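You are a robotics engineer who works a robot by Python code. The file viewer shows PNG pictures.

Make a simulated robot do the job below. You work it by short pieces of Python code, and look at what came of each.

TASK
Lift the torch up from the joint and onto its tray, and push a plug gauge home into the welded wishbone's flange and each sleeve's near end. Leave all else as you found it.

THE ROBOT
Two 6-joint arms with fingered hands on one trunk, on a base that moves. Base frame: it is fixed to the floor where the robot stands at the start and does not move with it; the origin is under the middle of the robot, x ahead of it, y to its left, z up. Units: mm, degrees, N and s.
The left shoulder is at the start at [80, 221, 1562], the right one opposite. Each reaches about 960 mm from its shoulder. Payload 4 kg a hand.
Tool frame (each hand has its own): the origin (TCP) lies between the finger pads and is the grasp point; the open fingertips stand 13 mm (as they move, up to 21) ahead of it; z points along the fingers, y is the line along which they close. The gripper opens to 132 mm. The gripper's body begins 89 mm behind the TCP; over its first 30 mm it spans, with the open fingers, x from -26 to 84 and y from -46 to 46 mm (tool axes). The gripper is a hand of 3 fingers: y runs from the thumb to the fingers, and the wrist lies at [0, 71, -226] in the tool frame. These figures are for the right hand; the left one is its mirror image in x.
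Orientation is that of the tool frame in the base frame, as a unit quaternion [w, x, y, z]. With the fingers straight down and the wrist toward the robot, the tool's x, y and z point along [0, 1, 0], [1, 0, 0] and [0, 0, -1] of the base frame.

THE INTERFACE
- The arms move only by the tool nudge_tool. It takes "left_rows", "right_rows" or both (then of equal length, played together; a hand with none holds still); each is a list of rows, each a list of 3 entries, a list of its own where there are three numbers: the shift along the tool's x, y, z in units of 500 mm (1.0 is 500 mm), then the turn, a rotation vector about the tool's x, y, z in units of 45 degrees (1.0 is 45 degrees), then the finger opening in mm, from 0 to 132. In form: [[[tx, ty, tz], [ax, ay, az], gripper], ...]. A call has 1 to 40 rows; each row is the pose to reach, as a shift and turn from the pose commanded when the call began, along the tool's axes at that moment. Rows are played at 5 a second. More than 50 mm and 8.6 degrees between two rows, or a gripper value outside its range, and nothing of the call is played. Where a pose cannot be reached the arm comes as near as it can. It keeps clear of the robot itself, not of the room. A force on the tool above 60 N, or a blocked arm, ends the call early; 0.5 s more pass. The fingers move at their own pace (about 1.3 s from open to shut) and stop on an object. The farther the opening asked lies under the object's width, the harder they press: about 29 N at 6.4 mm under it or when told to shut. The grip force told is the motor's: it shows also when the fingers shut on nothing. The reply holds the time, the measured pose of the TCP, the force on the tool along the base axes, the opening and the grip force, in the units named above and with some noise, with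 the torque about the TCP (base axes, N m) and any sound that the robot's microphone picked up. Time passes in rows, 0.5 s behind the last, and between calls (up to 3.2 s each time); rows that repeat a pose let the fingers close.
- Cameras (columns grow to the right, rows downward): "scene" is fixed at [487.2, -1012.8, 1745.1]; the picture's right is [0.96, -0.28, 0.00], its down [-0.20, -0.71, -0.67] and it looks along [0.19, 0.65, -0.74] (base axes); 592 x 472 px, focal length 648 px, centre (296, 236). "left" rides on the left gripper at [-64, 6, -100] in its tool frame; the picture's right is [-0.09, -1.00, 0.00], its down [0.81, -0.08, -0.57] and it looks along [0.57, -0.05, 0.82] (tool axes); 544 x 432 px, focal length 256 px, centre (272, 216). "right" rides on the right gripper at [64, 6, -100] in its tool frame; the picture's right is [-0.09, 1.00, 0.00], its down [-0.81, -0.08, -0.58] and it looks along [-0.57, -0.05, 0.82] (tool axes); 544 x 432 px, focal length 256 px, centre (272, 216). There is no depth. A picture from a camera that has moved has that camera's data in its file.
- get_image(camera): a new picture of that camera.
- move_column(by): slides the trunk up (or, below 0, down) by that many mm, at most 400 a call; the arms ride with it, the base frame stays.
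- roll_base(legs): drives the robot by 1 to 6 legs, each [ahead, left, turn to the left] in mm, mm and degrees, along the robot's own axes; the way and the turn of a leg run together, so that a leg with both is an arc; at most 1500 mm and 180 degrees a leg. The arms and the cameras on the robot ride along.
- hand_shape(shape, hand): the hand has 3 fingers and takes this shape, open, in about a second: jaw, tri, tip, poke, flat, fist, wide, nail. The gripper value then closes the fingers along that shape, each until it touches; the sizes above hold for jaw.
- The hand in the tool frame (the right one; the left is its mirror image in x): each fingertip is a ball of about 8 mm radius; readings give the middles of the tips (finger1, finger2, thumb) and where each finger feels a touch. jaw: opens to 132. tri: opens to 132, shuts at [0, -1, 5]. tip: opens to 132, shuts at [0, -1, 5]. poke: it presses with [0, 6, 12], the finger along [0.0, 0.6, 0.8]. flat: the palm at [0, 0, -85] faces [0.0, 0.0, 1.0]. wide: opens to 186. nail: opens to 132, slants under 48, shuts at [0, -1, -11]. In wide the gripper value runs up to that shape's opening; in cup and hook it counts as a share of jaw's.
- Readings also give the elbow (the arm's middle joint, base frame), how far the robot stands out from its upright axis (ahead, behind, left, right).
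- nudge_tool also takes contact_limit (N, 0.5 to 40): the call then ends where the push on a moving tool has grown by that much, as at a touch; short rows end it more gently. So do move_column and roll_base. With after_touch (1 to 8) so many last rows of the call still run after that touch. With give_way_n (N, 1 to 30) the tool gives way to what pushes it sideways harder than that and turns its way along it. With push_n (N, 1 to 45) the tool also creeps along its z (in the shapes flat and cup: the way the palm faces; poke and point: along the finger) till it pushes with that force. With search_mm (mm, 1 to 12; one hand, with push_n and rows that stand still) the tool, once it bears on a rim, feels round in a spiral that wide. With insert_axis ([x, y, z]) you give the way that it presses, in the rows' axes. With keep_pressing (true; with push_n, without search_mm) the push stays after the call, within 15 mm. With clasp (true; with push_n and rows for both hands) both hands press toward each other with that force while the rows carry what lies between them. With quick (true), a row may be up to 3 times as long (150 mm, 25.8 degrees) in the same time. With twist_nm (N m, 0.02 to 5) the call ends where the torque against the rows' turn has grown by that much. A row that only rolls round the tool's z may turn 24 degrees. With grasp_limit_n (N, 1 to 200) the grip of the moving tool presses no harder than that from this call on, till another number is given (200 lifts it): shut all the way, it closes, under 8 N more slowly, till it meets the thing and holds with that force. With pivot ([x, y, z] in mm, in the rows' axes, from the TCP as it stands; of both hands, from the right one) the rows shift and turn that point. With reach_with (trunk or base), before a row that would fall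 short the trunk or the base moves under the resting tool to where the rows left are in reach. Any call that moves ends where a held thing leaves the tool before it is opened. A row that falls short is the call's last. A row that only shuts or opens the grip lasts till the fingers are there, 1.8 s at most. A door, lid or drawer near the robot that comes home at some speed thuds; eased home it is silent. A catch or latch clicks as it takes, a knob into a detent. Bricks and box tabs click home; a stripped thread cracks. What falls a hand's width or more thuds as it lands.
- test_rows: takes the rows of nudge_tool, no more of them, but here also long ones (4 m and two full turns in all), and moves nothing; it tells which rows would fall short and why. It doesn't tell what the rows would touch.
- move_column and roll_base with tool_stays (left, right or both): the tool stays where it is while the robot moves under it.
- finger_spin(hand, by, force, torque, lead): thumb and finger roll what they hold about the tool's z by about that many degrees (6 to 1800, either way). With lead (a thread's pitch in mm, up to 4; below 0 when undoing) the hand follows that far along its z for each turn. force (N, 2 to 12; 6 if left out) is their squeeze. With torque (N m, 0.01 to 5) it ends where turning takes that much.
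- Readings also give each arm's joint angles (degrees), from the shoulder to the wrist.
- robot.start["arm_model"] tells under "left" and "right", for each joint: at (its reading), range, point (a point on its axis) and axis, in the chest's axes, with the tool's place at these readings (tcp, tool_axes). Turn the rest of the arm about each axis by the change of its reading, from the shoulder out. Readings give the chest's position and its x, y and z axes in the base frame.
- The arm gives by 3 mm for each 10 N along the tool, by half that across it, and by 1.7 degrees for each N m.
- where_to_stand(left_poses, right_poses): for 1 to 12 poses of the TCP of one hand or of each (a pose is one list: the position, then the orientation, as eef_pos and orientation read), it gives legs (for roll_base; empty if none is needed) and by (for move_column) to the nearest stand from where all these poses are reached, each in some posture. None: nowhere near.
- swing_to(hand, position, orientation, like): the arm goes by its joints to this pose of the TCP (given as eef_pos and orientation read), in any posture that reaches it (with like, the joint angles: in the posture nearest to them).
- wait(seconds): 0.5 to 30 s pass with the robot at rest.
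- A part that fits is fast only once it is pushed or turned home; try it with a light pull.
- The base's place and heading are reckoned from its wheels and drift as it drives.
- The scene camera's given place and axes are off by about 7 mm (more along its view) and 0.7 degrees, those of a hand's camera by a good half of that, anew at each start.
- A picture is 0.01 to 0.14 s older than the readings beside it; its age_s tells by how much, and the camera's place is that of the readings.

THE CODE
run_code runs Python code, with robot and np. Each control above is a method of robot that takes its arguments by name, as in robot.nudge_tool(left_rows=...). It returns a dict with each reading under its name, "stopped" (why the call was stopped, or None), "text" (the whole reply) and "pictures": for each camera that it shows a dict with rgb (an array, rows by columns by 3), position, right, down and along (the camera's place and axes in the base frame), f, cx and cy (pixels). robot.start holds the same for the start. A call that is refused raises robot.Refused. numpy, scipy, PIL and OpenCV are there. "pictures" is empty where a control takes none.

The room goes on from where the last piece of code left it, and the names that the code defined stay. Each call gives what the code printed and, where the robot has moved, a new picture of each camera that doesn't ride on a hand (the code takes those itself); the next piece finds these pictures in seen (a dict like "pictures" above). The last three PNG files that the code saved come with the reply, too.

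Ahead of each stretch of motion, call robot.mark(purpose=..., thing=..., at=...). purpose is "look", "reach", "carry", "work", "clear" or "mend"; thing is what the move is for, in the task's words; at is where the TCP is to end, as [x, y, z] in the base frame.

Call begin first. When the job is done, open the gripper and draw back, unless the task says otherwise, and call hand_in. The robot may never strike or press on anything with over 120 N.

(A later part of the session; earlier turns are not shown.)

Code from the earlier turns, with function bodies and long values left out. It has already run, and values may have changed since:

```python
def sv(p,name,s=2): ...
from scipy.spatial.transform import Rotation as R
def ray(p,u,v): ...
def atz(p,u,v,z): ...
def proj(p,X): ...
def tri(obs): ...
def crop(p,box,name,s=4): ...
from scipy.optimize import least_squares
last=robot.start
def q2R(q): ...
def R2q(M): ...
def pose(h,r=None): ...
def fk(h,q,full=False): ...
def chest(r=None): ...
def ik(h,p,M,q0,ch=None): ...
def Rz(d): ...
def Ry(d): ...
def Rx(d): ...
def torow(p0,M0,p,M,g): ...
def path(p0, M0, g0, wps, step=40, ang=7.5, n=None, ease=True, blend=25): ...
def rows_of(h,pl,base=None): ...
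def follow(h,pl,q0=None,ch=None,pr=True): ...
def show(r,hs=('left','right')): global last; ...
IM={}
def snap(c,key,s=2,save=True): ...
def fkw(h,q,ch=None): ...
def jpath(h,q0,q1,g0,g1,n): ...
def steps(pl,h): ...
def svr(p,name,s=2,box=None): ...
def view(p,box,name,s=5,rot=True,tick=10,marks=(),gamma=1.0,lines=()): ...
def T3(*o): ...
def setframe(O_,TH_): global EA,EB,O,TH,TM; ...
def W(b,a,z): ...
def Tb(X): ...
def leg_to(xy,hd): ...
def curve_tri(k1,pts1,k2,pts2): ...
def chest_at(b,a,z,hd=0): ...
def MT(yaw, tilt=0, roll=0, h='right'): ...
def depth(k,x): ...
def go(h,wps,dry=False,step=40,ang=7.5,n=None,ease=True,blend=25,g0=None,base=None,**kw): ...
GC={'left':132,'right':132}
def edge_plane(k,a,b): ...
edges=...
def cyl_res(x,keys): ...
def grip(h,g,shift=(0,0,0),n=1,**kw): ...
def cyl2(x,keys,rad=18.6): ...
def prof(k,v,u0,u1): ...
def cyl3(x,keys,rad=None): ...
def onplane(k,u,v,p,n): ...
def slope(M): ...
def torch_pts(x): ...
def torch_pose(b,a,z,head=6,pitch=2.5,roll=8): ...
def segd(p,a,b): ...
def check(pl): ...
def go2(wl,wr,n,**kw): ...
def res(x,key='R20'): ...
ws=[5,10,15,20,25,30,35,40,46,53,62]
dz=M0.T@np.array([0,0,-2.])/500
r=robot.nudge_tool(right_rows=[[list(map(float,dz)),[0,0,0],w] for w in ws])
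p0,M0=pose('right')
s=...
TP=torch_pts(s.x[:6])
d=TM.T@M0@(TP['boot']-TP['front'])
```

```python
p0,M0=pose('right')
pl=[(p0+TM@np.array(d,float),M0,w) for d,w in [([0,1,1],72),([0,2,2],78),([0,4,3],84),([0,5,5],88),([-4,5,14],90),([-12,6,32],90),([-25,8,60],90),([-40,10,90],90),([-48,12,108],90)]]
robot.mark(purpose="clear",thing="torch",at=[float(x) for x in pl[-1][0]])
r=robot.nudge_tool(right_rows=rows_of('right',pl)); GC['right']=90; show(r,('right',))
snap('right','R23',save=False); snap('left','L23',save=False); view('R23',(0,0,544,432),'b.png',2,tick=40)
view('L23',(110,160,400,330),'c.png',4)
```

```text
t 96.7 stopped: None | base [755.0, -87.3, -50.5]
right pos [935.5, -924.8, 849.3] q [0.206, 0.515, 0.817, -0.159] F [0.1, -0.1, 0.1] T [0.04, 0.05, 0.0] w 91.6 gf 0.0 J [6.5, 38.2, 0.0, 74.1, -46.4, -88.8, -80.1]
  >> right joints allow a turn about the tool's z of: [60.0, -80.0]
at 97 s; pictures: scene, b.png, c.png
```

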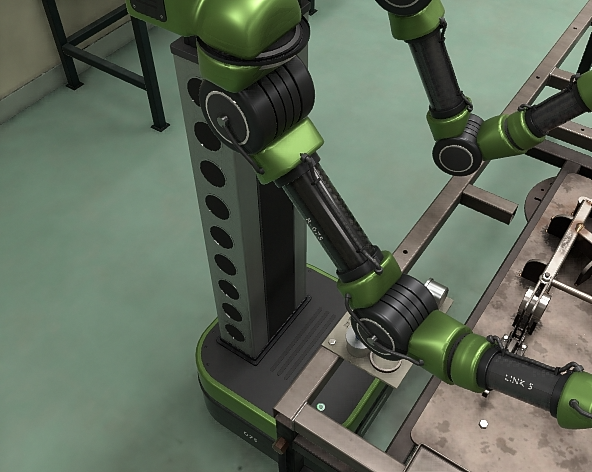

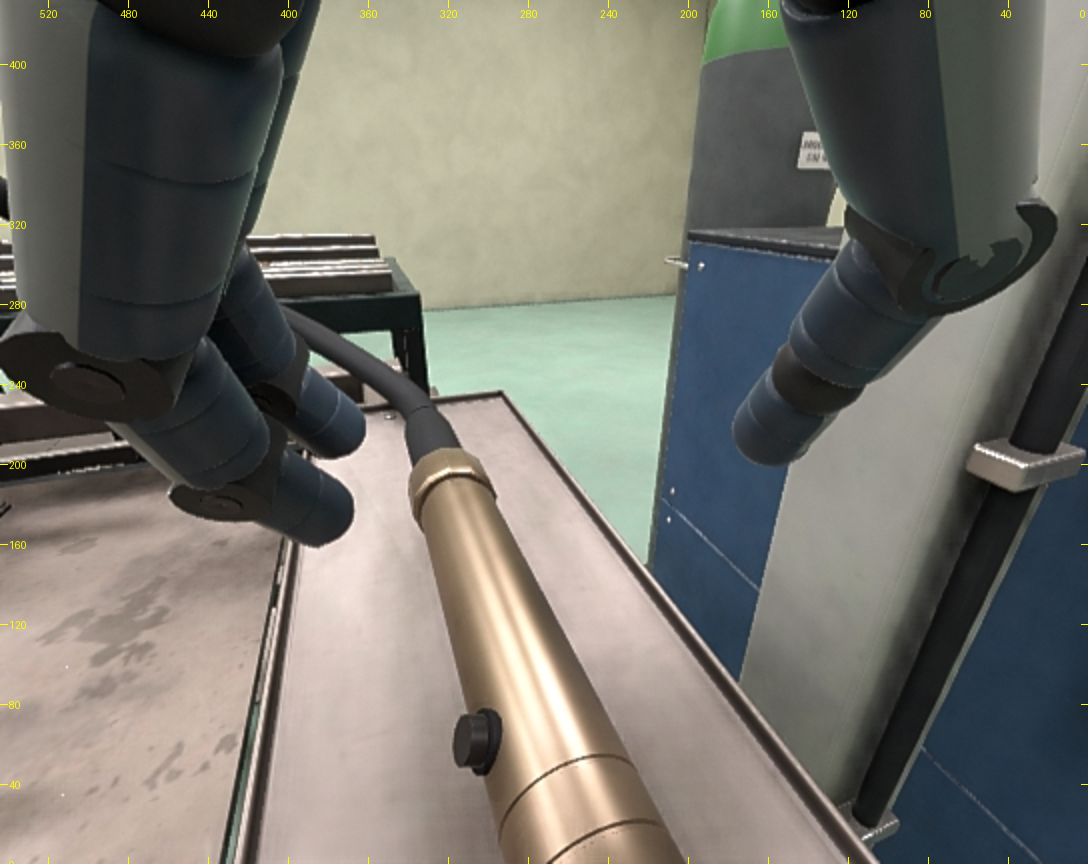

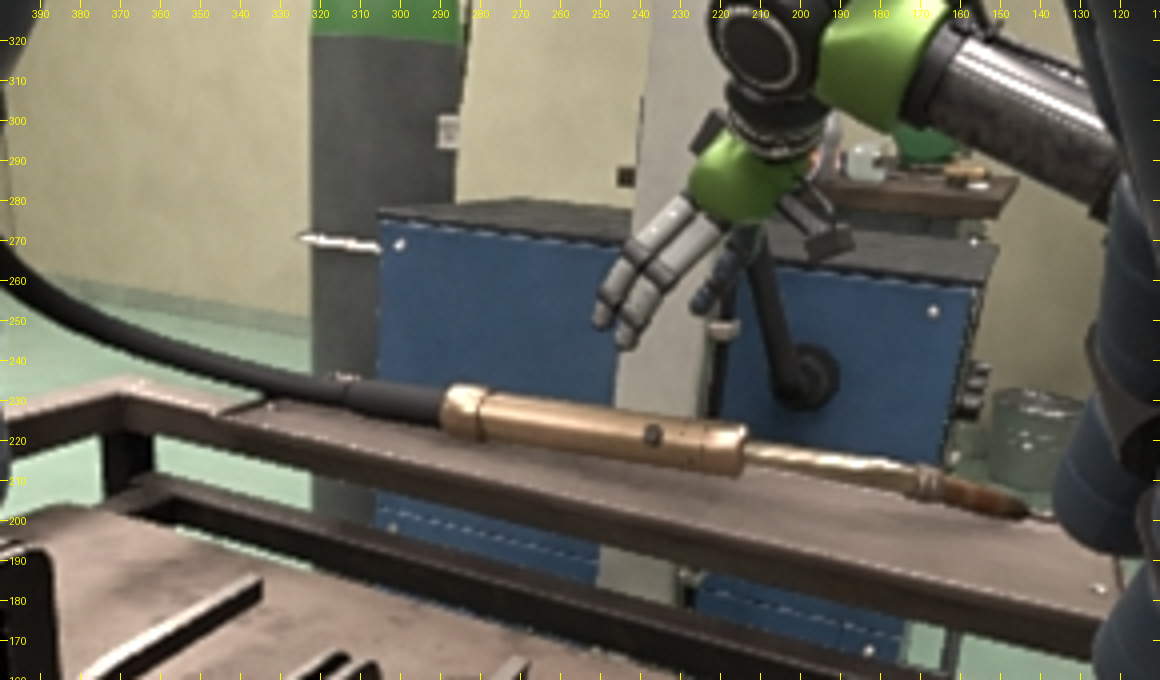

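```python
view('L18',(270,60,400,180),'a.png',8); view('L20',(290,50,420,170),'b.png',8); view('L17',(260,0,400,130),'c.png',7)
```

```text
at 97 s; pictures: a.png, b.png, c.png
```

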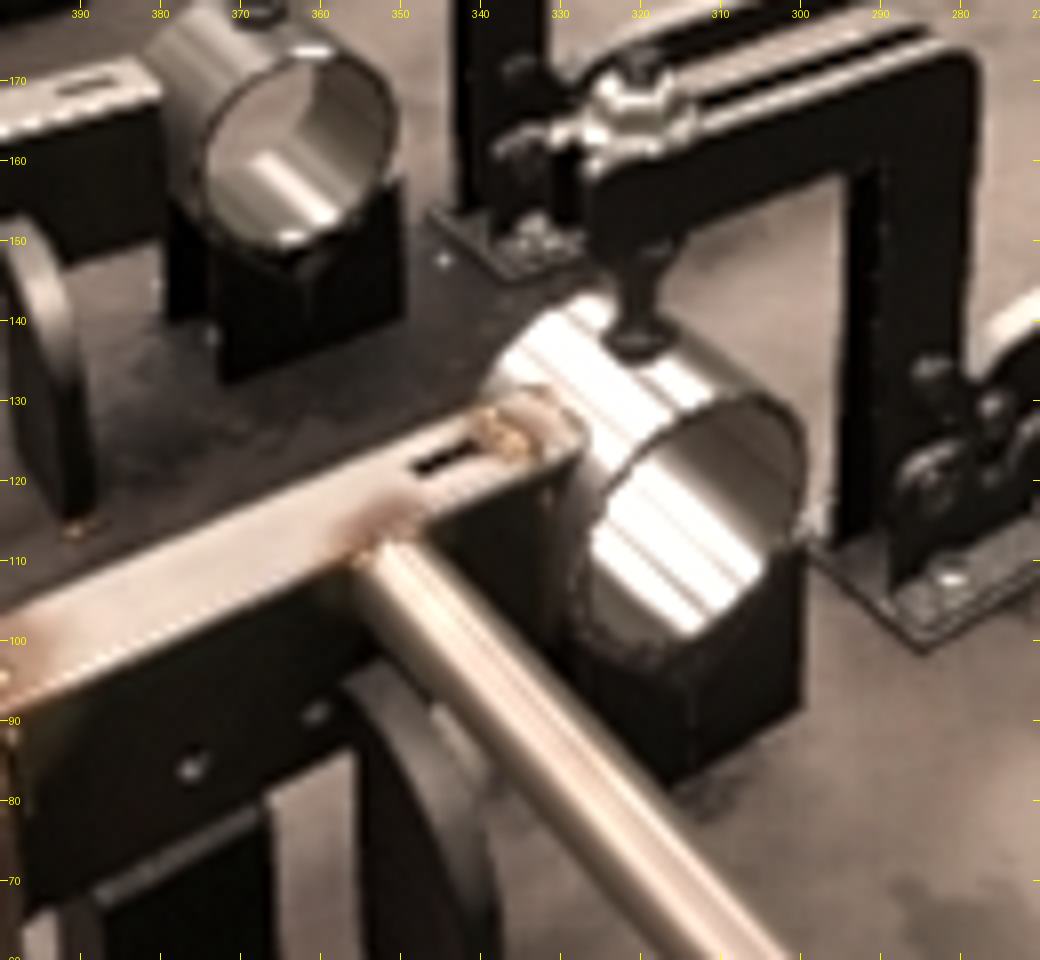

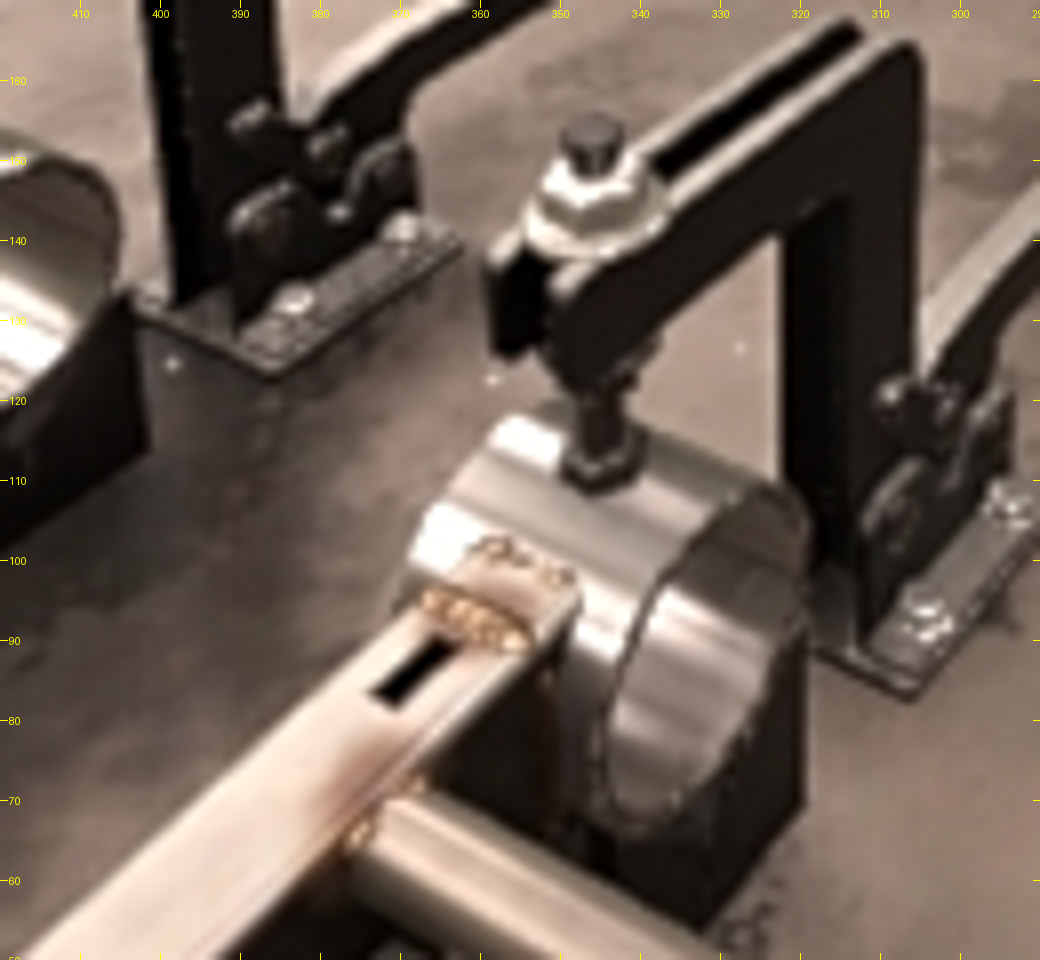

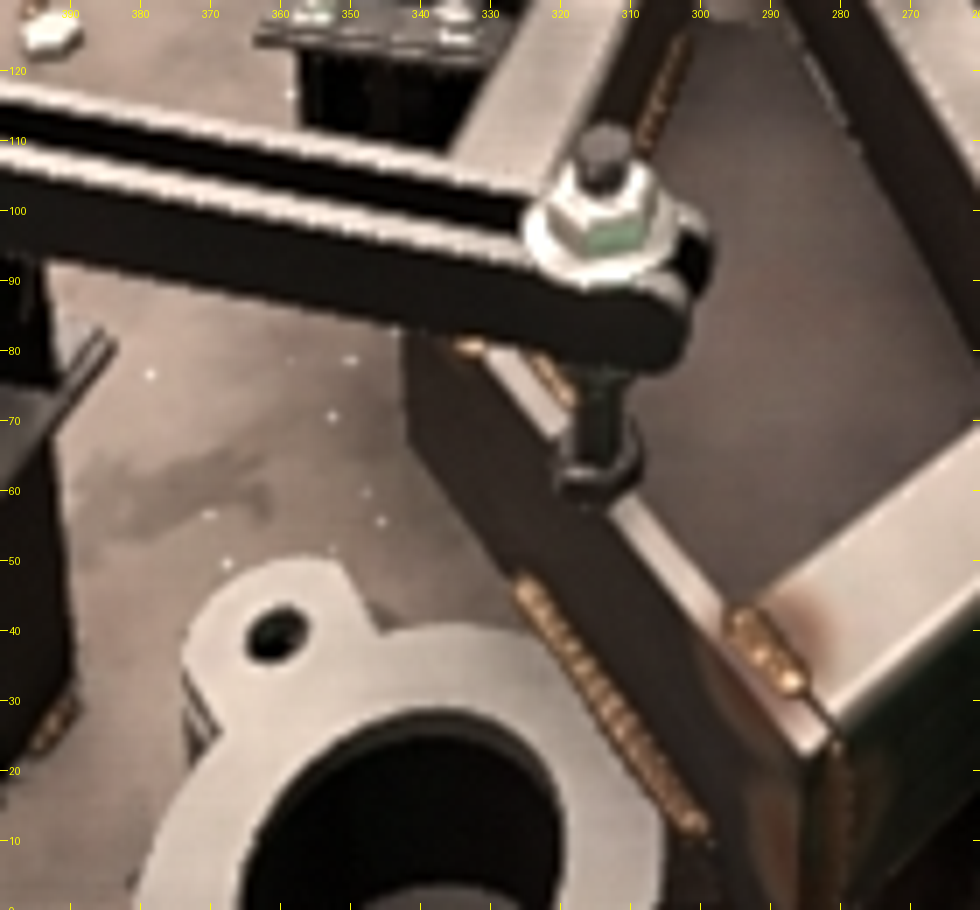

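```python
OBS=dict(
 bolt1=[('S0',332.2,341.8),('R1',189.5,102.3)],
 bolt2=[('S0',385.8,271.3),('R1',266.5,138.7),('L1',69,111.3)],
 pbolt=[('S0',483.5,424),('R1',171.3,161.5),('L20',162,115.3)],
 hole=[('S0',405.2,251.8),('R1',287,147.8),('L1',102,128.7)],
 corner=[('S0',274,410.5),('R1',98,48)],
 trayNL=[('S0',421,444),('R1',122,153.5),('L18',44.5,142)],
 clampend=[('S0',485,394),('R1',181.5,173),('R2',22,77),('L18',107,100),('L20',146.5,127.5)],
 clN=[('S0',547,274.5),('R1',249,215),('R2',126,75),('L17',149.7,178.5),('L18',162,69),('L20',126,69.5)],
 clF=[('L18',319.7,172),('L20',346,153.3),('L17',253.5,211),('R2',199,165),('R3',84,138.5),('R4',42,269)],
 cl1scr=[('L2',60.5,24.5),('R2',322,39),('R4',132.5,88),('L17',313.7,109)],
 cl2scr=[('R2',254.5,96),('R3',112,32),('R4',55.5,191),('L17',268.3,166.3)],
 ear=[('L2',115.5,21),('R2',332.5,23.3),('R4',213,39.7),('L17',360.5,39.3),('L15',102,131)],
 rhole=[('L2',229.7,119),('R2',428,86),('R3',361.7,31.7),('R4',418.3,142.7),('L3',137.7,40.7),('L4',79.5,153.3),('R9',415.3,105),('R10',445,136),('L15',236.5,148.7)],
 hexb=[('R2',314,114.5),('R3',239,78.3),('R9',204.5,38),('R10',192,55.5),('R11',170,105.5),('R12',96,149.5),('L17',393,126),('L15',200.3,164.3)],
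 spat=[('R9',199.7,53.3),('R10',187.3,72),('R11',161,123.5),('R12',88,176.5)],
 dotR=[('R3',321,84.3),('R4',357,200.5),('R5',275,191),('R6',279,264.6)],
 dot2=[('R9',292.7,74.3),('R10',298.7,100.7),('R11',284.7,164.5),('R12',296.7,270.5)],
 rhole2=[('L3',248,55),('L4',230,169),('L15',337,98)],
 slotF=[('L18',343.7,122.7),('L20',368.3,86),('R2',214.3,141.5),('L17',262.5,183)],
 slotN=[('R2',152.7,42),('L17',166,135.2)],
 rodF=[('L18',352,112),('L20',370,69.5),('R2',219,135),('L17',269,177.5)],
 rodN=[('R2',167,45),('L17',181,131.5),('S0',551,280)],
 slF=[('L18',313.3,114),('L20',332,88),('R2',193,134)],
)
STAND={}
def stand(k):
    if k in STAND: return STAND[k]
    n=int(k[1:]); return 0 if n<=1 else 1 if n==2 else 2 if n<=16 else 3 if n==17 else 4
def corr(k,cam,st):
    p=IM[k]; C=np.array([p['right'],p['down'],p['along']]).T; pos=np.array(p['position'],float)
    d=cam[k[0]]; pos=pos+C@d[3:]; C=C@R.from_rotvec(np.radians(d[:3])).as_matrix()
    if k[0]!='S':
        s=st[stand(k)]; c0=W(300,600,0); Q=Rz(s[2]); pos=c0+Q@(pos-c0)+[s[0],s[1],0]; C=Q@C
    return dict(position=pos,right=C[:,0],down=C[:,1],along=C[:,2],f=p['f'],cx=p['cx'],cy=p['cy'],rgb=p['rgb'])
def run_ba(OBS,ref=4,ns=5,extra=None):
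    names=list(OBS); X0=[T3(*OBS[n])[0] for n in names]; keys=sorted({o[0] for n in names for o in OBS[n]})
    def unpack(x):
        cam=dict(L=x[0:6],R=x[6:12],S=x[12:18]); st=x[18:18+3*ns].reshape(ns,3); P=x[18+3*ns:].reshape(-1,3); return cam,st,P
    def f(x):
        cam,st,P=unpack(x); cs={k:corr(k,cam,st) for k in keys}; out=[]
        for n,Xp in zip(names,P):
            for k,u,v in OBS[n]: out+=list((proj(cs[k],Xp)-[u,v])/.7)
        for c in 'LR': out+=list(cam[c][:3]/.4)+list(cam[c][3:]/3)
        out+=list(cam['S'][:3]/.7)+list(cam['S'][3:]/9)
        for i in range(ns): out+=list(st[i]/([.01,.01,.001] if i==ref else [15,15,.7]))
        if extra: out+=extra(cam)
        return np.array(out)
    s=least_squares(f,np.r_[np.zeros(18+3*ns),np.ravel(X0)],loss='soft_l1',x_scale='jac')
    cam,st,P=unpack(s.x)
    return cam,st,dict(zip(names,P))
cam,st,PT=run_ba(OBS)
print({k:np.round(v,2).tolist() for k,v in cam.items()}); print(st)
for n in OBS: print(n,Tb(PT[n]),[ (k,*np.round(proj(corr(k,cam,st),PT[n])-[u,v],1).tolist()) for k,u,v in OBS[n] if np.abs(proj(corr(k,cam,st),PT[n])-[u,v]).max()>1.2])
```

```text
{'L': [-0.51, 0.02, 0.01, 0.06, 1.24, -5.57], 'R': [0.13, -0.03, 0.01, 4.12, -1.13, -2.57], 'S': [-0.16, 0.13, 0.37, -8.69, -3.75, 3.58]}
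[[ 6.3  7.2 -0.2]
 [-6.4 -0.7  0.7]
 [-9.4  0.9  0.5]
 [-2.9  1.3  0.2]
 [ 0.  -0.   0. ]]
bolt1 [  4.9 169.7 730.8] []
bolt2 [  6.7 369.9 732.8] []
pbolt [298.4 222.7 646.7] []
hole [ 12.2 445.1 723.3] []
corner [ -8.4   4.2 717.8] []
trayNL [228.6  83.7 732.9] []
clampend [278.5 248.1 697.6] []
clN [278.5 484.3 795.3] []
clF [526.3 480.  790.8] [('L20', 0.3, -1.3), ('R2', -1.6, 1.9)]
cl1scr [319.1 796.3 787.6] [('L2', -0.1, 1.8)]
cl2scr [383.7 667.1 788.4] [('L17', -0.5, 1.2)]
ear [354.3 834.6 690.9] []
rhole [ 528.3 1041.4  723.5] []
hexb [593.6 790.9 649.1] [('R11', -1.8, 0.0)]
spat [613.3 790.  644.9] []
dotR [581.4 956.2 761. ] []
dot2 [567.3 896.7 709. ] []
rhole2 [ 530.4 1246.9  723.7] []
slotF [519.5 526.7 728.6] [('L17', 4.2, -0.1)]
slotN [276.4 525.5 728.8] []
rodF [506.9 544.1 726.1] []
rodN [290.3 543.4 721.7] [('L17', -1.3, 0.2)]
slF [505.1 480.5 699.1] []
at 97 s; pictures: none, as the robot has not moved
```

```python
def CI(k): return corr(k,cam,st)
def T3c(*o):
    x,e=tri([(CI(k),u,v) for k,u,v in o]); return Tb(x),e
print('V top',T3c(('S0',362.2,318.5),('R1',188,153.5)))
print('V collar',T3c(('S0',360.5,336.5),('R1',188.7,134.3)))
print('H1 end',T3c(('S0',380.5,304),('R1',224.5,144.5)))
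print('H1 collar',T3c(('S0',404.5,315.5),('R1',213.5,158.5)))
print('H2 end',T3c(('S0',400.5,278),('R1',251,155)))
print('H2 collar',T3c(('S0',423,288),('R1',240.5,167.5),('L1',41.5,129)))
def fit_circle(obs,c0,n0,r0,fix_n=True,fix_r=None):
    n0=np.array(n0,float)
    def f(x):
        c=W(*x[:3]); n=TM@(n0 if fix_n else n0+np.cross(n0,x[4:7])); n=n/np.linalg.norm(n); r=fix_r or x[3]
        e1=np.cross(n,[.3,.5,.8]); e1/=np.linalg.norm(e1); e2=np.cross(n,e1); th=np.linspace(0,2*np.pi,720)
        Cc=c+r*(np.outer(np.cos(th),e1)+np.outer(np.sin(th),e2)); out=[]
        for k,pp in obs.items():
            ci=CI(k); Y=Cc-ci['position']; z=Y@ci['along']; uv=np.c_[ci['cx']+ci['f']*(Y@ci['right'])/z,ci['cy']+ci['f']*(Y@ci['down'])/z]
            for p in pp:
                d=np.linalg.norm(uv[:-1]-p,axis=1); i=d.argmin(); t=uv[i+1]-uv[i]; t/=np.linalg.norm(t); w=np.array(p)-uv[i]; out.append(t[0]*w[1]-t[1]*w[0])
        return np.r_[out,x[4:7]*.1]
    s=least_squares(f,np.r_[c0,r0,0,0,0],x_scale=[1,1,1,1,.02,.02,.02],diff_step=1e-4)
    return np.round(s.x,2),np.round(np.abs(s.fun).max(),2)
print('far sleeve',fit_circle({'L18':[(299.8,120),(307,130.3),(318,125),(325,115),(326.8,106),(319,97.8),(305.5,107)],'L20':[(319.3,103),(325,109.7),(333,103),(341,91),(344.3,78),(340,67.5),(329,77)]},[505,481,702],[1,0,0],27))
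print('near sleeve',fit_circle({'R2':[(139,26),(131,35),(120,39),(110.5,35),(117,25),(129,20)]},[255,484,702],[1,0,0],27,fix_r=27))
print('flange',fit_circle({'L17':[(365.5,3),(360,17),(338,28.7),(323,22),(319.3,6)],'R4':[(216,1),(207,10),(195,12.8),(182,9.5),(171,1)]},[310,835,691],[0,0,1],25))
```

```text
V top (array([ 51.9, 186.4, 824.9]), [array([ 0.4, -0.5]), array([-0.4, -0.5])])
V collar (array([ 52.8, 186.6, 769.4]), [array([ 0.3, -0.4]), array([-0.3, -0.4])])
H1 end (array([ 46.4, 270.8, 765.3]), [array([ 0. , -0.1]), array([-0. , -0.1])])
H1 collar (array([ 97. , 267.3, 771.7]), [array([-0.2,  0.3]), array([0.2, 0.2])])
H2 end (array([ 47.9, 346.7, 764. ]), [array([-0.1,  0.2]), array([0.1, 0.1])])
H2 collar (array([ 96.6, 348.6, 764. ]), [array([0.7, 0.8]), array([ 1.3, -1.3]), array([-1.7,  0.8])])
far sleeve (array([502.5, 481.8, 702.4,  26.4,   0. ,   0. ,   0. ]), np.float64(0.91))
near sleeve (array([248.6, 496.1, 727.4,  27. ,   0. ,   0. ,   0. ]), np.float64(0.79))
flange (array([309.8, 835.8, 689.6,  23.1,   0. ,   0. ,   0. ]), np.float64(0.59))
at 97 s; pictures: none, as the robot has not moved
```

```python
tasks=[('H1',(76,269,765),90,0),('H1up',(76,269,880),90,0),('H2',(76,348,765),90,0),('H2up',(76,348,880),90,0),('near',(183,484,702),89,0),('far',(476,482,702),89,0),('farup',(430,482,860),89,0),('V',(52,186,805),125,0),('Vup',(52,186,900),125,0),('fl',(310,836,731),215,0),('fl2',(310,836,731),180,0)]
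for b0,a0,zc in [(-220,720,1220),(-250,700,1220),(-250,640,1220),(-215,700,1270)]:
    print('---',b0,a0,zc); ch=chest_at(b0,a0,zc)
    for nm,pt,yaw,tl in tasks:
        best=None
        for qq in ([20,10,0,110,-40,-90,-90],[-30,30,0,60,-40,-60,-120],[10,45,0,40,-40,-70,-90]):
            q,e=ik('right',W(*pt),MT(yaw,tl),qq,ch)
            if best is None or e<best[1]-.01: best=(q,e)
        q,e=best; print(nm,q,round(e,1),'elbow',Tb(ch[0]+ch[1]@fk('right',q,True)[2][3]))
```

```text
--- -220 720 1220
H1 [  36.2  -11.9    0.   133.   -31.4  -94.1 -136.3] 0.0 elbow [-175.7  524.3  845.7]
H1up [  36.2    1.2    0.   143.8  -34.7 -114.3 -149.7] 0.0 elbow [-106.6  473.7  846.6]
H2 [  20.5  -18.2    0.   138.1  -37.8 -100.9 -124.3] 0.0 elbow [-219.1  528.9  852.2]
H2up [  21.2   -6.4    0.   147.   -42.4 -115.  -139.4] 25.0 elbow [-147.1  502.1  843.7]
near [  -9.4   -6.     0.   116.3  -42.9 -112.1  -95.9] 0.0 elbow [-145.   500.3  843.7]
far [ -4.8  42.6   0.   46.4 -39.7 -93.  -85. ] 0.0 elbow [137.  524.3 970.9]
farup [  -5.1   37.9    0.    81.1  -45.1 -115.  -105.8] 5.6 elbow [115.9 523.7 948.9]
V [  51.7   -5.4    0.   133.5   -6.5  -87.6 -172. ] 46.5 elbow [-141.9  498.8  843.7]
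Vup [  55.1    7.3    0.   140.7   -0.9 -108.  -172. ] 53.3 elbow [-94.6 430.6 853.7]
fl [ -38.8   18.9    0.    90.2   -5.7  -69.1 -172. ] 25.0 elbow [-20.9 599.3 878.3]
fl2 [ -41.2   21.4    0.    86.8  -25.6  -77.4 -140.1] 0.0 elbow [-13.9 614.1 885.5]
--- -250 700 1220
H1 [  29.5   -9.6    0.   130.9  -34.4  -97.5 -131.5] 0.0 elbow [-195.2  493.   844.4]
H1up [  29.5    2.2    0.   141.6  -38.3 -115.  -145.4] 4.9 elbow [-127.6  454.7  847.5]
H2 [  14.   -14.3    0.   135.   -40.2 -105.1 -120.4] 0.0 elbow [-227.8  494.2  847.7]
H2up [  15.5   -6.5    0.   147.   -44.  -115.  -135. ] 30.1 elbow [-177.8  481.8  843.7]
near [ -11.7   -1.1    0.   111.1  -43.  -113.4  -94. ] 0.0 elbow [-142.9  486.9  845. ]
far [ -6.3  55.    0.   22.6 -39.7 -85.2 -76.6] 0.0 elbow [ 153.1  517.  1037.4]
farup [  -6.8   43.1    0.    72.1  -44.1 -114.  -101.4] 0.0 elbow [108.2 514.2 973.4]
V [  48.4   -4.6    0.   133.1   -6.5  -88.6 -172. ] 24.1 elbow [-168.3  474.9  843.8]
Vup [  49.6    7.1    0.   140.4   -4.3 -107.6 -172. ] 33.2 elbow [-118.7  416.5  853.4]
fl [ -38.5   24.5    0.    81.6   -5.7  -66.2 -172. ] 25.2 elbow [-24.5 599.  895.5]
fl2 [ -40.7   27.1    0.    77.9  -25.7  -74.3 -139.1] 0.0 elbow [-18.4 614.1 904.3]
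--- -250 640 1220
H1 [  18.   -13.5    0.   134.3  -38.8 -103.  -123.2] 0.0 elbow [-221.4  436.2  846.9]
H1up [  19.    -4.5    0.   145.9  -42.9 -115.  -137.8] 23.5 elbow [-165.1  417.8  843.8]
H2 [   0.5  -15.6    0.   136.1  -44.1 -112.7 -111.1] 0.0 elbow [-237.6  421.2  849. ]
H2up [   4.5  -11.     0.   147.   -46.8 -115.  -125.3] 55.0 elbow [-207.3  423.3  845.1]
near [ -19.5   -0.     0.   108.6  -41.9 -115.   -86.7] 17.1 elbow [-137.7  433.2  845.7]
far [-11.5  60.2   0.   12.1 -39.  -83.9 -69.2] 4.4 elbow [ 163.6  489.3 1068.3]
farup [ -12.2   44.9    0.    68.   -44.  -115.   -96.1] 7.7 elbow [111.5 482.3 982.7]
V [  43.7  -11.     0.   139.8   -7.3  -89.5 -171.3] 0.0 elbow [-198.   444.2  845.1]
Vup [  42.6    2.3    0.   147.    -8.7 -110.1 -172. ] 11.0 elbow [-134.4  384.7  847.6]
fl [ -41.6   30.9    0.    71.7   -5.2  -62.9 -172. ] 3.8 elbow [ -5.3 570.3 918.6]
fl2 [ -45.2   34.2    0.    66.1  -28.5  -72.1 -132.8] 0.0 elbow [ -2.7 592.6 932.2]
--- -215 700 1270
H1 [  33.3  -17.4    0.   128.6  -32.6  -87.2 -128.8] 0.0 elbow [-201.7  522.2  901.1]
H1up [  33.3   -8.     0.   142.2  -34.1 -106.4 -141.4] 0.0 elbow [-150.7  488.7  893.9]
H2 [  16.1  -23.     0.   132.7  -38.3  -95.3 -114.8] 0.0 elbow [-245.4  511.6  910.2]
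H2up [  16.1  -13.5    0.   147.   -42.3 -113.6 -130.7] 0.0 elbow [-186.9  494.6  896.9]
near [ -12.9   -7.5    0.   109.4  -40.9 -108.1  -87.1] 0.0 elbow [-149.5  478.1  893.8]
far [ -6.7  45.2   0.   32.9 -39.6 -85.9 -76.6] 0.0 elbow [ 152.2  514.9 1034.2]
farup [  -7.2   34.8    0.    78.4  -43.5 -112.8  -99.6] 0.0 elbow [104.8 511.4 985. ]
V [  50.6  -12.3    0.   130.8   -7.2  -78.3 -172. ] 36.5 elbow [-165.5  513.7  896. ]
Vup [  51.1   -3.3    0.   140.6   -5.7  -97.  -172. ] 45.3 elbow [-128.1  467.9  894.1]
fl [ -40.    19.1    0.    81.6   -5.6  -60.9 -172. ] 12.9 elbow [-17.1 582.6 928.8]
fl2 [ -43.2   21.9    0.    77.6  -27.7  -70.5 -134.2] 0.0 elbow [-10.9 600.6 937. ]
at 97 s; pictures: none, as the robot has not moved
```

```python
ch=chest_at(-205,720,1270)
for nm,pt,yaw,tl in [('V',(52,186,812),90,0),('Vup',(45,186,905),90,0),('Vup',(10,186,915),90,0),('fl',(310,836,740),205,0),('flup',(305,850,850),205,0),('fl',(310,836,740),215,0),('far',(476,482,702),89,0),('far',(476,482,702),89,4),('near',(183,484,702),89,0),('H2',(76,348,765),90,0),('H2up',(70,348,860),90,0)]:
    q,e=ik('right',W(*pt),MT(yaw,tl),[20,10,0,110,-40,-90,-120],ch); print(nm,q,round(e,1),'elbow',Tb(ch[0]+ch[1]@fk('right',q,True)[2][3]))
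for pt,yaw,tl in [((260,1080,940),-150,15),((260,1080,940),-160,15),((280,1060,930),-165,10)]:
    q,e=ik('left',W(*pt),MT(yaw,tl,h='left'),last['left_joint angles'],ch); J=fk('left',q,True)[2]; print(q,round(e,1),'elbow',Tb(ch[0]+ch[1]@J[3]),Tb(ch[0]+ch[1]@J[5]))
print(Tb([*last['robot x, y, heading'][:2],0]))
```

```text
V [  53.5   -7.2    0.   128.1  -22.6  -87.3 -149.3] 0.0 elbow [-133.9  508.   893.8]
Vup [  54.5    1.4    0.   137.7  -22.7 -103.7 -157.1] 0.0 elbow [-101.2  462.4  896.7]
Vup [  60.3    0.1    0.   141.5  -19.3 -104.7 -161.6] 0.0 elbow [-109.2  467.   895.8]
fl [ -39.2   16.3    0.    87.3   -9.9  -64.9 -164.7] 0.0 elbow [-18.5 590.3 921.6]
flup [ -40.8   21.7    0.    98.5  -10.1  -81.4 -166.2] 0.0 elbow [  3.  614.2 936.3]
fl [ -39.5   16.     0.    87.5   -5.7  -63.6 -172. ] 18.2 elbow [-20.6 589.4 920.7]
far [ -4.9  41.    0.   40.7 -39.7 -87.6 -80.3] 0.0 elbow [ 145.2  524.3 1013.4]
far [ -5.1  36.7   0.   48.3 -40.1 -87.2 -79.7] 0.0 elbow [125.2 523.3 993.5]
near [  -9.8   -9.6    0.   111.3  -41.  -106.   -89.5] 0.0 elbow [-153.3  496.3  894.5]
H2 [  21.8  -23.5    0.   133.   -36.7  -91.9 -119. ] 0.0 elbow [-234.8  543.3  911.2]
H2up [  22.4  -17.4    0.   146.   -38.3 -106.7 -131.2] 0.0 elbow [-198.5  529.6  901.2]
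[  27.1    9.6    0.   133.5    9.6 -101.7 -166.1] 0.0 elbow [-39.5 987.6 906.8] [ 169.7 1095.2 1158. ]
[  28.6   11.1    0.   131.8   17.1 -103.2 -172. ] 7.2 elbow [-32.3 994.6 909.6] [ 174.8 1108.1 1159.9]
[  20.9   11.9    0.   129.6   10.7 -102.  -172. ] 25.3 elbow [-21.2 983.1 911.3] [ 204.5 1069.6 1156.2]
[-214.8  388.3    0. ]
at 97 s; pictures: none, as the robot has not moved
```

```python
robot.mark(purpose="reach",thing="plug gauge",at=[float(x) for x in W(52,186,812)])
r=robot.move_column(by=50); show(r); print(last['chest position'])
wr=[(W(15,-146,905),MT(90,0),50)]; wl=[(W(260,750,945),MT(-150,15,h='left'),132)]
for h,w in (('right',wr),('left',wl)):
    pl=path(*pose(h),GC[h],w,n=16); q=np.array(last[h+'_joint angles']); c,C=chest()
    for p,M,g in pl:
        q,e=ik(h,p,M,q); print(h,Tb(p),q,round(e,1),Tb(c+C@fk(h,q,True)[2][3]))
```

```text
t 97.8 stopped: None | base [755.0, -87.3, -50.5]
left pos [1287.7, -412.2, 981.2] q [-0.268, -0.487, 0.816, -0.158] F [0.0, 0.7, 0.7] T [-0.01, -0.01, 0.0] w 131.7 gf 0.1 J [11.8, 18.3, 0.0, 122.1, 19.6, -91.3, -146.8]
right pos [935.0, -925.0, 897.1] q [0.205, 0.514, 0.818, -0.159] F [-0.7, 0.4, 0.4] T [0.02, 0.0, 0.03] w 91.6 gf 0.0 J [6.5, 38.1, 0.0, 74.0, -46.4, -88.7, -80.0]
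[753.8, -91.3, 1268.7]
right [527.9 -10.5 897.4] [  7.4  36.3   0.   77.1 -45.6 -89.5 -82.8] 0.0 [115.4 134.7 989.6]
right [491.5 -20.1 897.9] [  9.1  32.1   0.   85.3 -44.4 -92.1 -88.6] 0.0 [ 93.2 130.6 971.6]
right [455.2 -29.7 898.5] [ 11.   28.2   0.   92.6 -43.3 -94.4 -94.2] 0.0 [ 71.8 126.9 956.7]
right [418.8 -39.3 899. ] [ 13.1  24.7   0.   99.1 -42.2 -96.5 -99.5] 0.0 [ 51.  123.8 944.3]
right [382.4 -48.9 899.5] [  15.4   21.4    0.   105.1  -41.   -98.3 -104.7] 0.0 [ 30.8 121.3 933.8]
right [346.  -58.5 900.1] [  17.9   18.3    0.   110.6  -39.8  -99.8 -109.8] 0.0 [ 11.1 119.5 925. ]
right [309.7 -68.1 900.6] [  20.7   15.4    0.   115.7  -38.5 -101.1 -114.8] 0.0 [ -8.  118.5 917.6]
right [273.3 -77.8 901.2] [  23.9   12.6    0.   120.3  -37.  -102.2 -119.9] 0.0 [-26.4 118.3 911.5]
right [236.9 -87.4 901.7] [  27.5   10.     0.   124.5  -35.4 -103.  -125. ] 0.0 [-44.  119.  906.5]
right [200.5 -97.  902.2] [  31.4    7.7    0.   128.2  -33.5 -103.6 -130.2] 0.0 [-60.5 120.7 902.5]
right [ 164.1 -106.6  902.8] [  35.8    5.5    0.   131.6  -31.5 -104.  -135.6] 0.0 [-75.6 123.3 899.4]
right [ 127.8 -116.2  903.3] [  40.6    3.5    0.   134.5  -29.1 -104.1 -141.1] 0.0 [-89.1 126.5 897.1]
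right [  91.4 -125.8  903.9] [  45.9    1.9    0.   136.9  -26.6 -104.1 -146.8] 0.0 [-100.5  130.1  895.5]
right [  55.  -135.4  904.4] [  51.7    0.5    0.   138.8  -23.8 -103.8 -152.7] 0.0 [-109.7  133.6  894.5]
right [  27.7 -142.6  904.8] [  56.2   -0.2    0.   139.9  -21.5 -103.6 -157.3] 0.0 [-115.1  135.7  893.9]
right [  15. -146.  905.] [  58.4   -0.5    0.   140.3  -20.4 -103.5 -159.4] 0.0 [-117.2  136.4  893.8]
left [370.8 598.1 980. ] [  11.8   18.6    0.   121.6   18.9  -91.6 -147.3] 0.0 [ 14.  640.3 925.2]
left [363.  608.8 977.5] [  12.8   18.1    0.   122.7   18.3  -92.8 -148.3] 0.0 [ 10.4 642.1 923.8]
left [355.1 619.6 975. ] [  13.7   17.6    0.   123.7   17.7  -94.  -149.4] 0.0 [  6.8 643.9 922.5]
left [347.3 630.4 972.5] [  14.7   17.1    0.   124.6   17.1  -95.1 -150.5] 0.0 [  3.2 645.7 921.2]
left [339.4 641.2 970. ] [  15.8   16.6    0.   125.5   16.4  -96.2 -151.7] 0.0 [ -0.4 647.3 919.9]
left [331.5 651.9 967.6] [  16.8   16.1    0.   126.4   15.8  -97.2 -153. ] 0.0 [ -4.  648.9 918.7]
left [323.7 662.7 965.1] [  17.8   15.6    0.   127.2   15.2  -98.  -154.2] 0.0 [ -7.6 650.4 917.5]
left [315.8 673.5 962.6] [  18.9   15.1    0.   128.    14.5  -98.9 -155.5] 0.0 [-11.2 651.8 916.4]
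left [308.  684.3 960.1] [  19.9   14.6    0.   128.7   13.9  -99.6 -156.9] 0.0 [-14.8 653.1 915.3]
left [300.1 695.  957.6] [  21.    14.2    0.   129.4   13.2 -100.3 -158.3] 0.0 [-18.4 654.4 914.2]
left [292.2 705.8 955.2] [  22.1   13.7    0.   130.    12.5 -100.8 -159.7] 0.0 [-22.  655.5 913.1]
left [284.4 716.6 952.7] [  23.2   13.2    0.   130.6   11.8 -101.3 -161.2] 0.0 [-25.7 656.6 912.1]
left [276.5 727.4 950.2] [  24.3   12.7    0.   131.1   11.1 -101.7 -162.7] 0.0 [-29.4 657.6 911.1]
left [268.6 738.1 947.7] [  25.5   12.3    0.   131.6   10.5 -102.1 -164.2] 0.0 [-33.  658.4 910.1]
left [262.8 746.2 945.9] [  26.3   11.9    0.   132.     9.9 -102.2 -165.4] 0.0 [-35.8 659.  909.4]
left [260. 750. 945.] [  26.7   11.8    0.   132.1    9.7 -102.3 -165.9] 0.0 [-37.1 659.2 909.1]
at 98 s; pictures: scene
```

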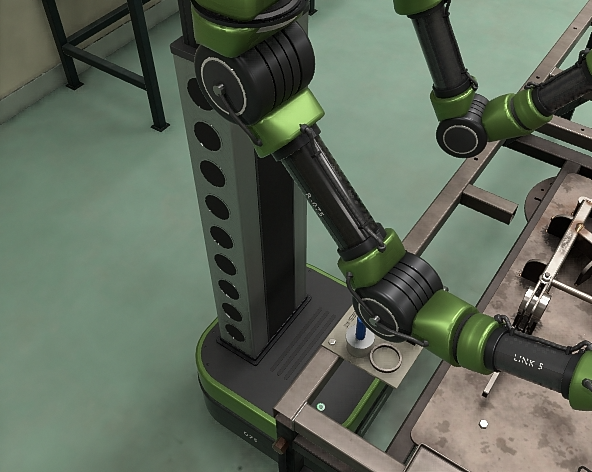

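```python
r=go2(wl,wr,16)
snap('right','R24',save=False); snap('left','L24',save=False); view('R24',(0,0,544,432),'a.png',2,tick=40); view('L24',(0,0,544,432),'b.png',2,tick=40)
view('R24',(200,200,420,380),'c.png',5)
```

```text
t 102.0 stopped: None | base [755.0, -87.3, -50.5]
left pos [1335.6, -222.9, 945.8] q [-0.106, -0.564, 0.816, -0.076] F [0.2, -0.8, -0.1] T [0.0, -0.05, -0.01] w 131.7 gf 0.1 J [27.3, 11.5, 0.0, 132.8, 10.2, -102.5, -166.4]
right pos [489.1, -603.3, 905.0] q [0.003, 0.429, 0.903, -0.002] F [-0.4, -0.4, 0.3] T [0.02, 0.0, -0.01] w 49.8 gf 0.0 J [58.9, -1.1, 0.0, 141.3, -19.9, -103.6, -159.3]
  >> left joints allow a turn about the tool's z of: [0.0, -40.0]
  >> right joints allow a turn about the tool's z of: [30.0, -10.0]
at 102 s; pictures: scene, a.png, b.png, c.png
```

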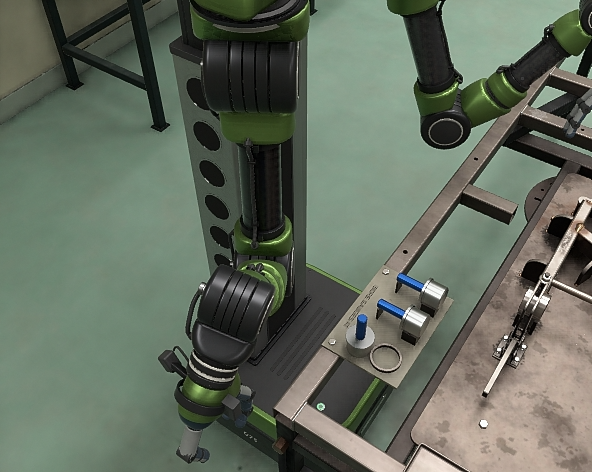

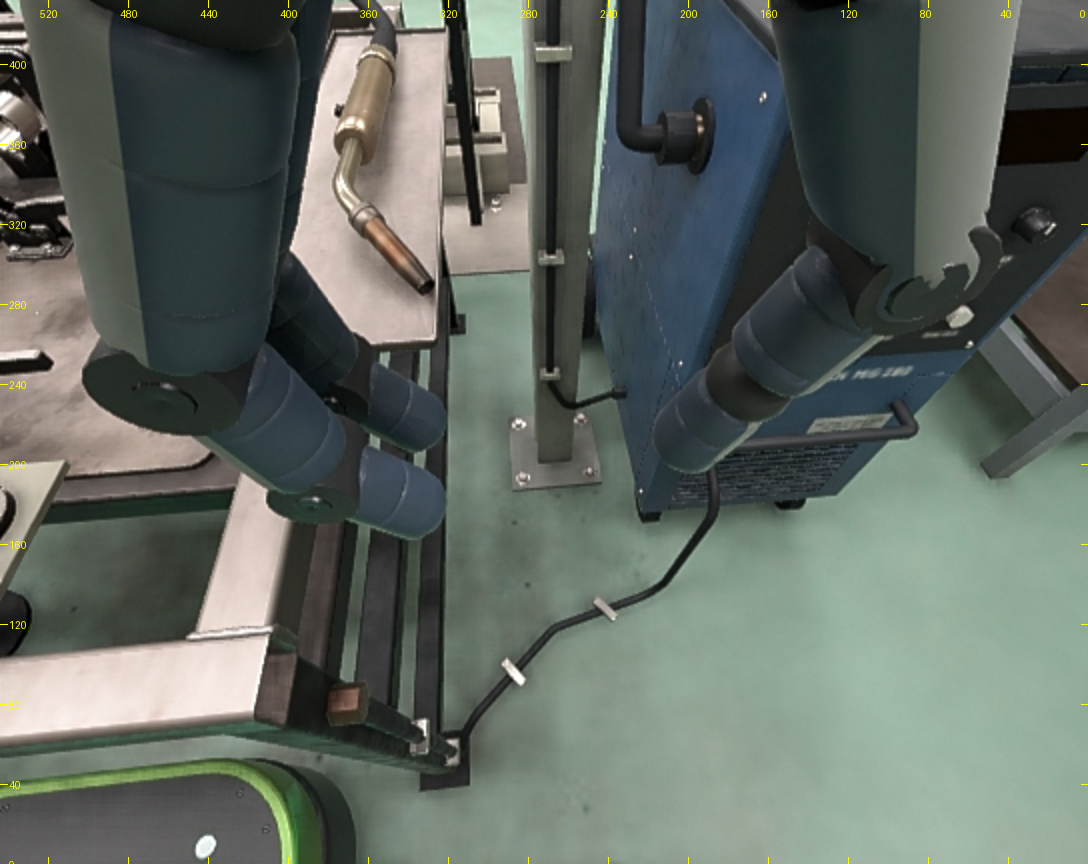

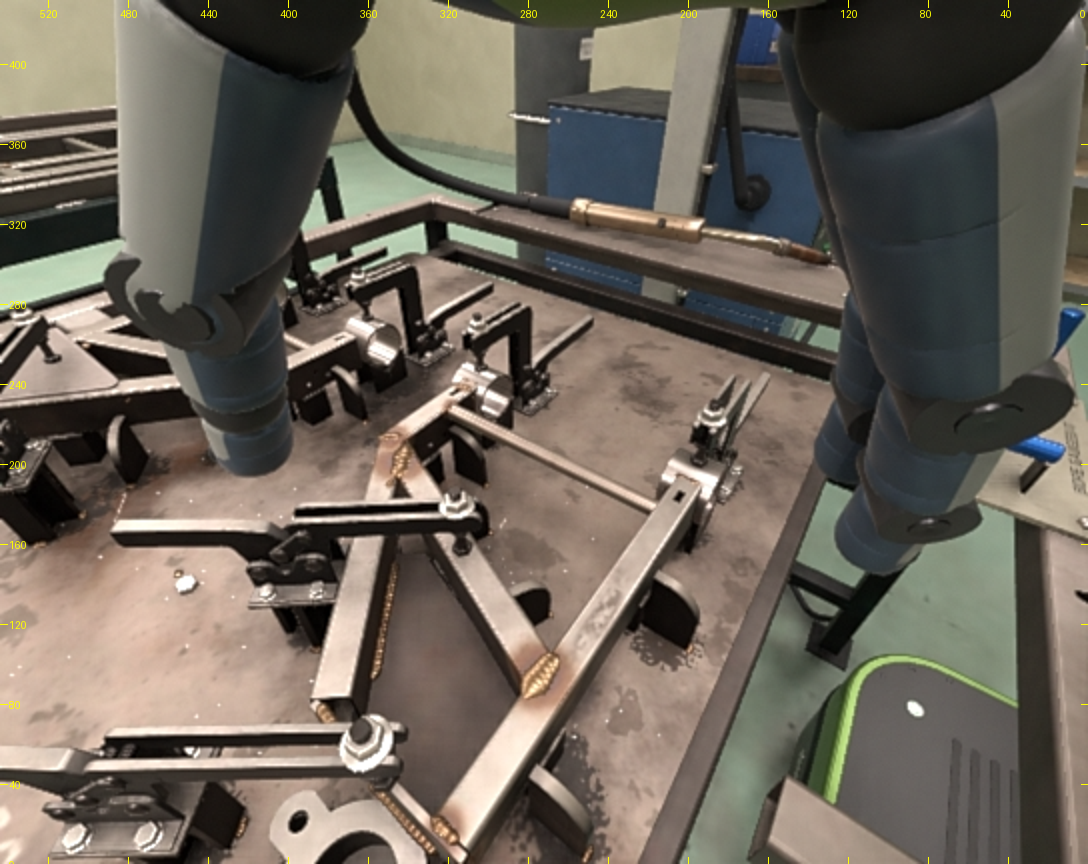

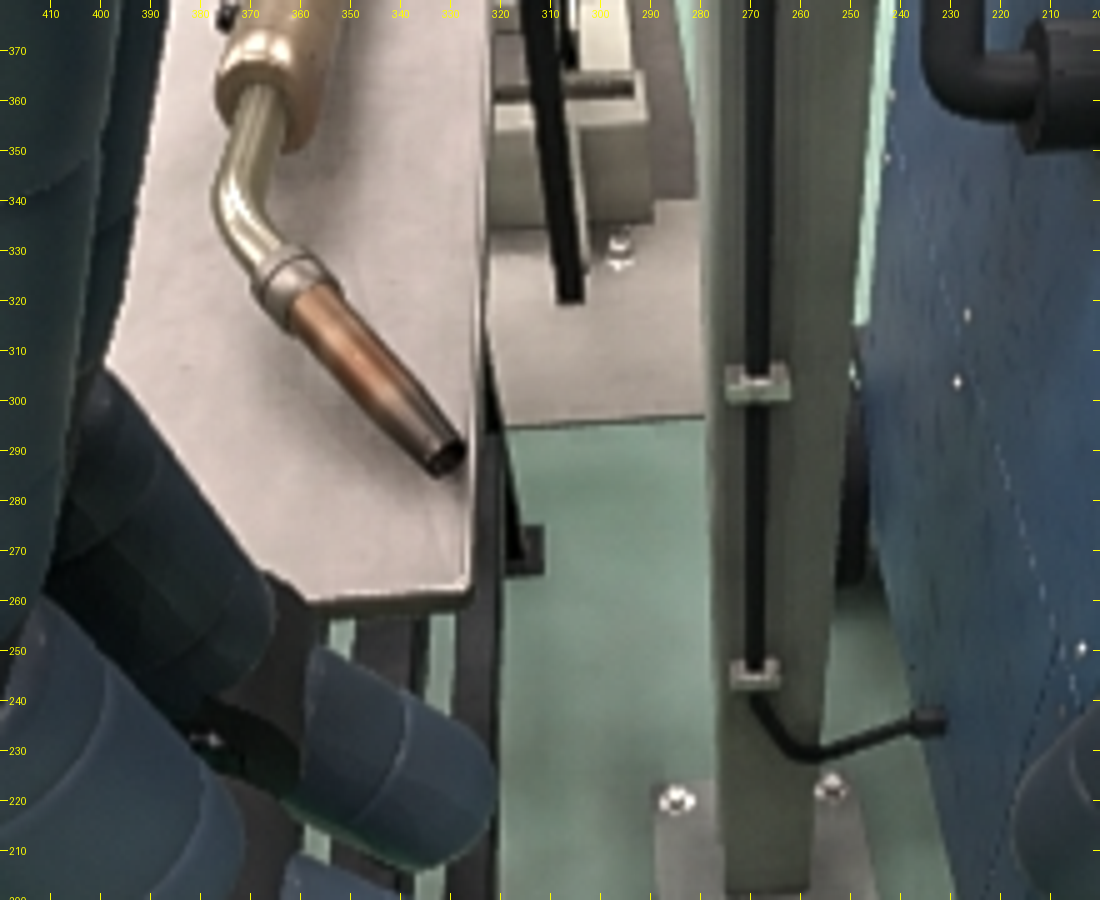

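```python
robot.mark(purpose="reach",thing="plug gauge",at=[float(x) for x in W(52,186,812)])
r=robot.roll_base(legs=[leg_to(W(-205,718,0),-50.5)]); show(r)
print(Tb([*last['robot x, y, heading'][:2],0]),Tb(pose('right')[0]),Tb(pose('left')[0]))
snap('right','R25',save=False); snap('left','L25',save=False); snap('scene','S25',save=False); view('R25',(0,0,544,432),'a.png',2,tick=40); view('L25',(0,0,544,432),'b.png',2,tick=40)
```

```text
t 104.3 stopped: None | base [1011.6, 119.1, -49.6]
left pos [1594.7, -9.7, 945.9] q [-0.105, -0.569, 0.812, -0.075] F [-0.1, 0.0, 0.4] T [-0.01, -0.06, 0.01] w 131.7 gf 0.0 J [27.2, 11.5, 0.0, 132.8, 10.1, -102.4, -166.3]
right pos [754.2, -400.1, 904.9] q [0.0, 0.423, 0.906, 0.001] F [0.0, -0.6, 0.2] T [0.02, -0.01, 0.02] w 49.8 gf 0.0 J [58.6, -1.0, 0.0, 141.1, -20.5, -103.6, -159.5]
[-210.8  717.6    0. ] [ 26.1 188.7 904.9] [ 259.5 1085.6  945.9]
at 104 s; pictures: scene, a.png, b.png
```

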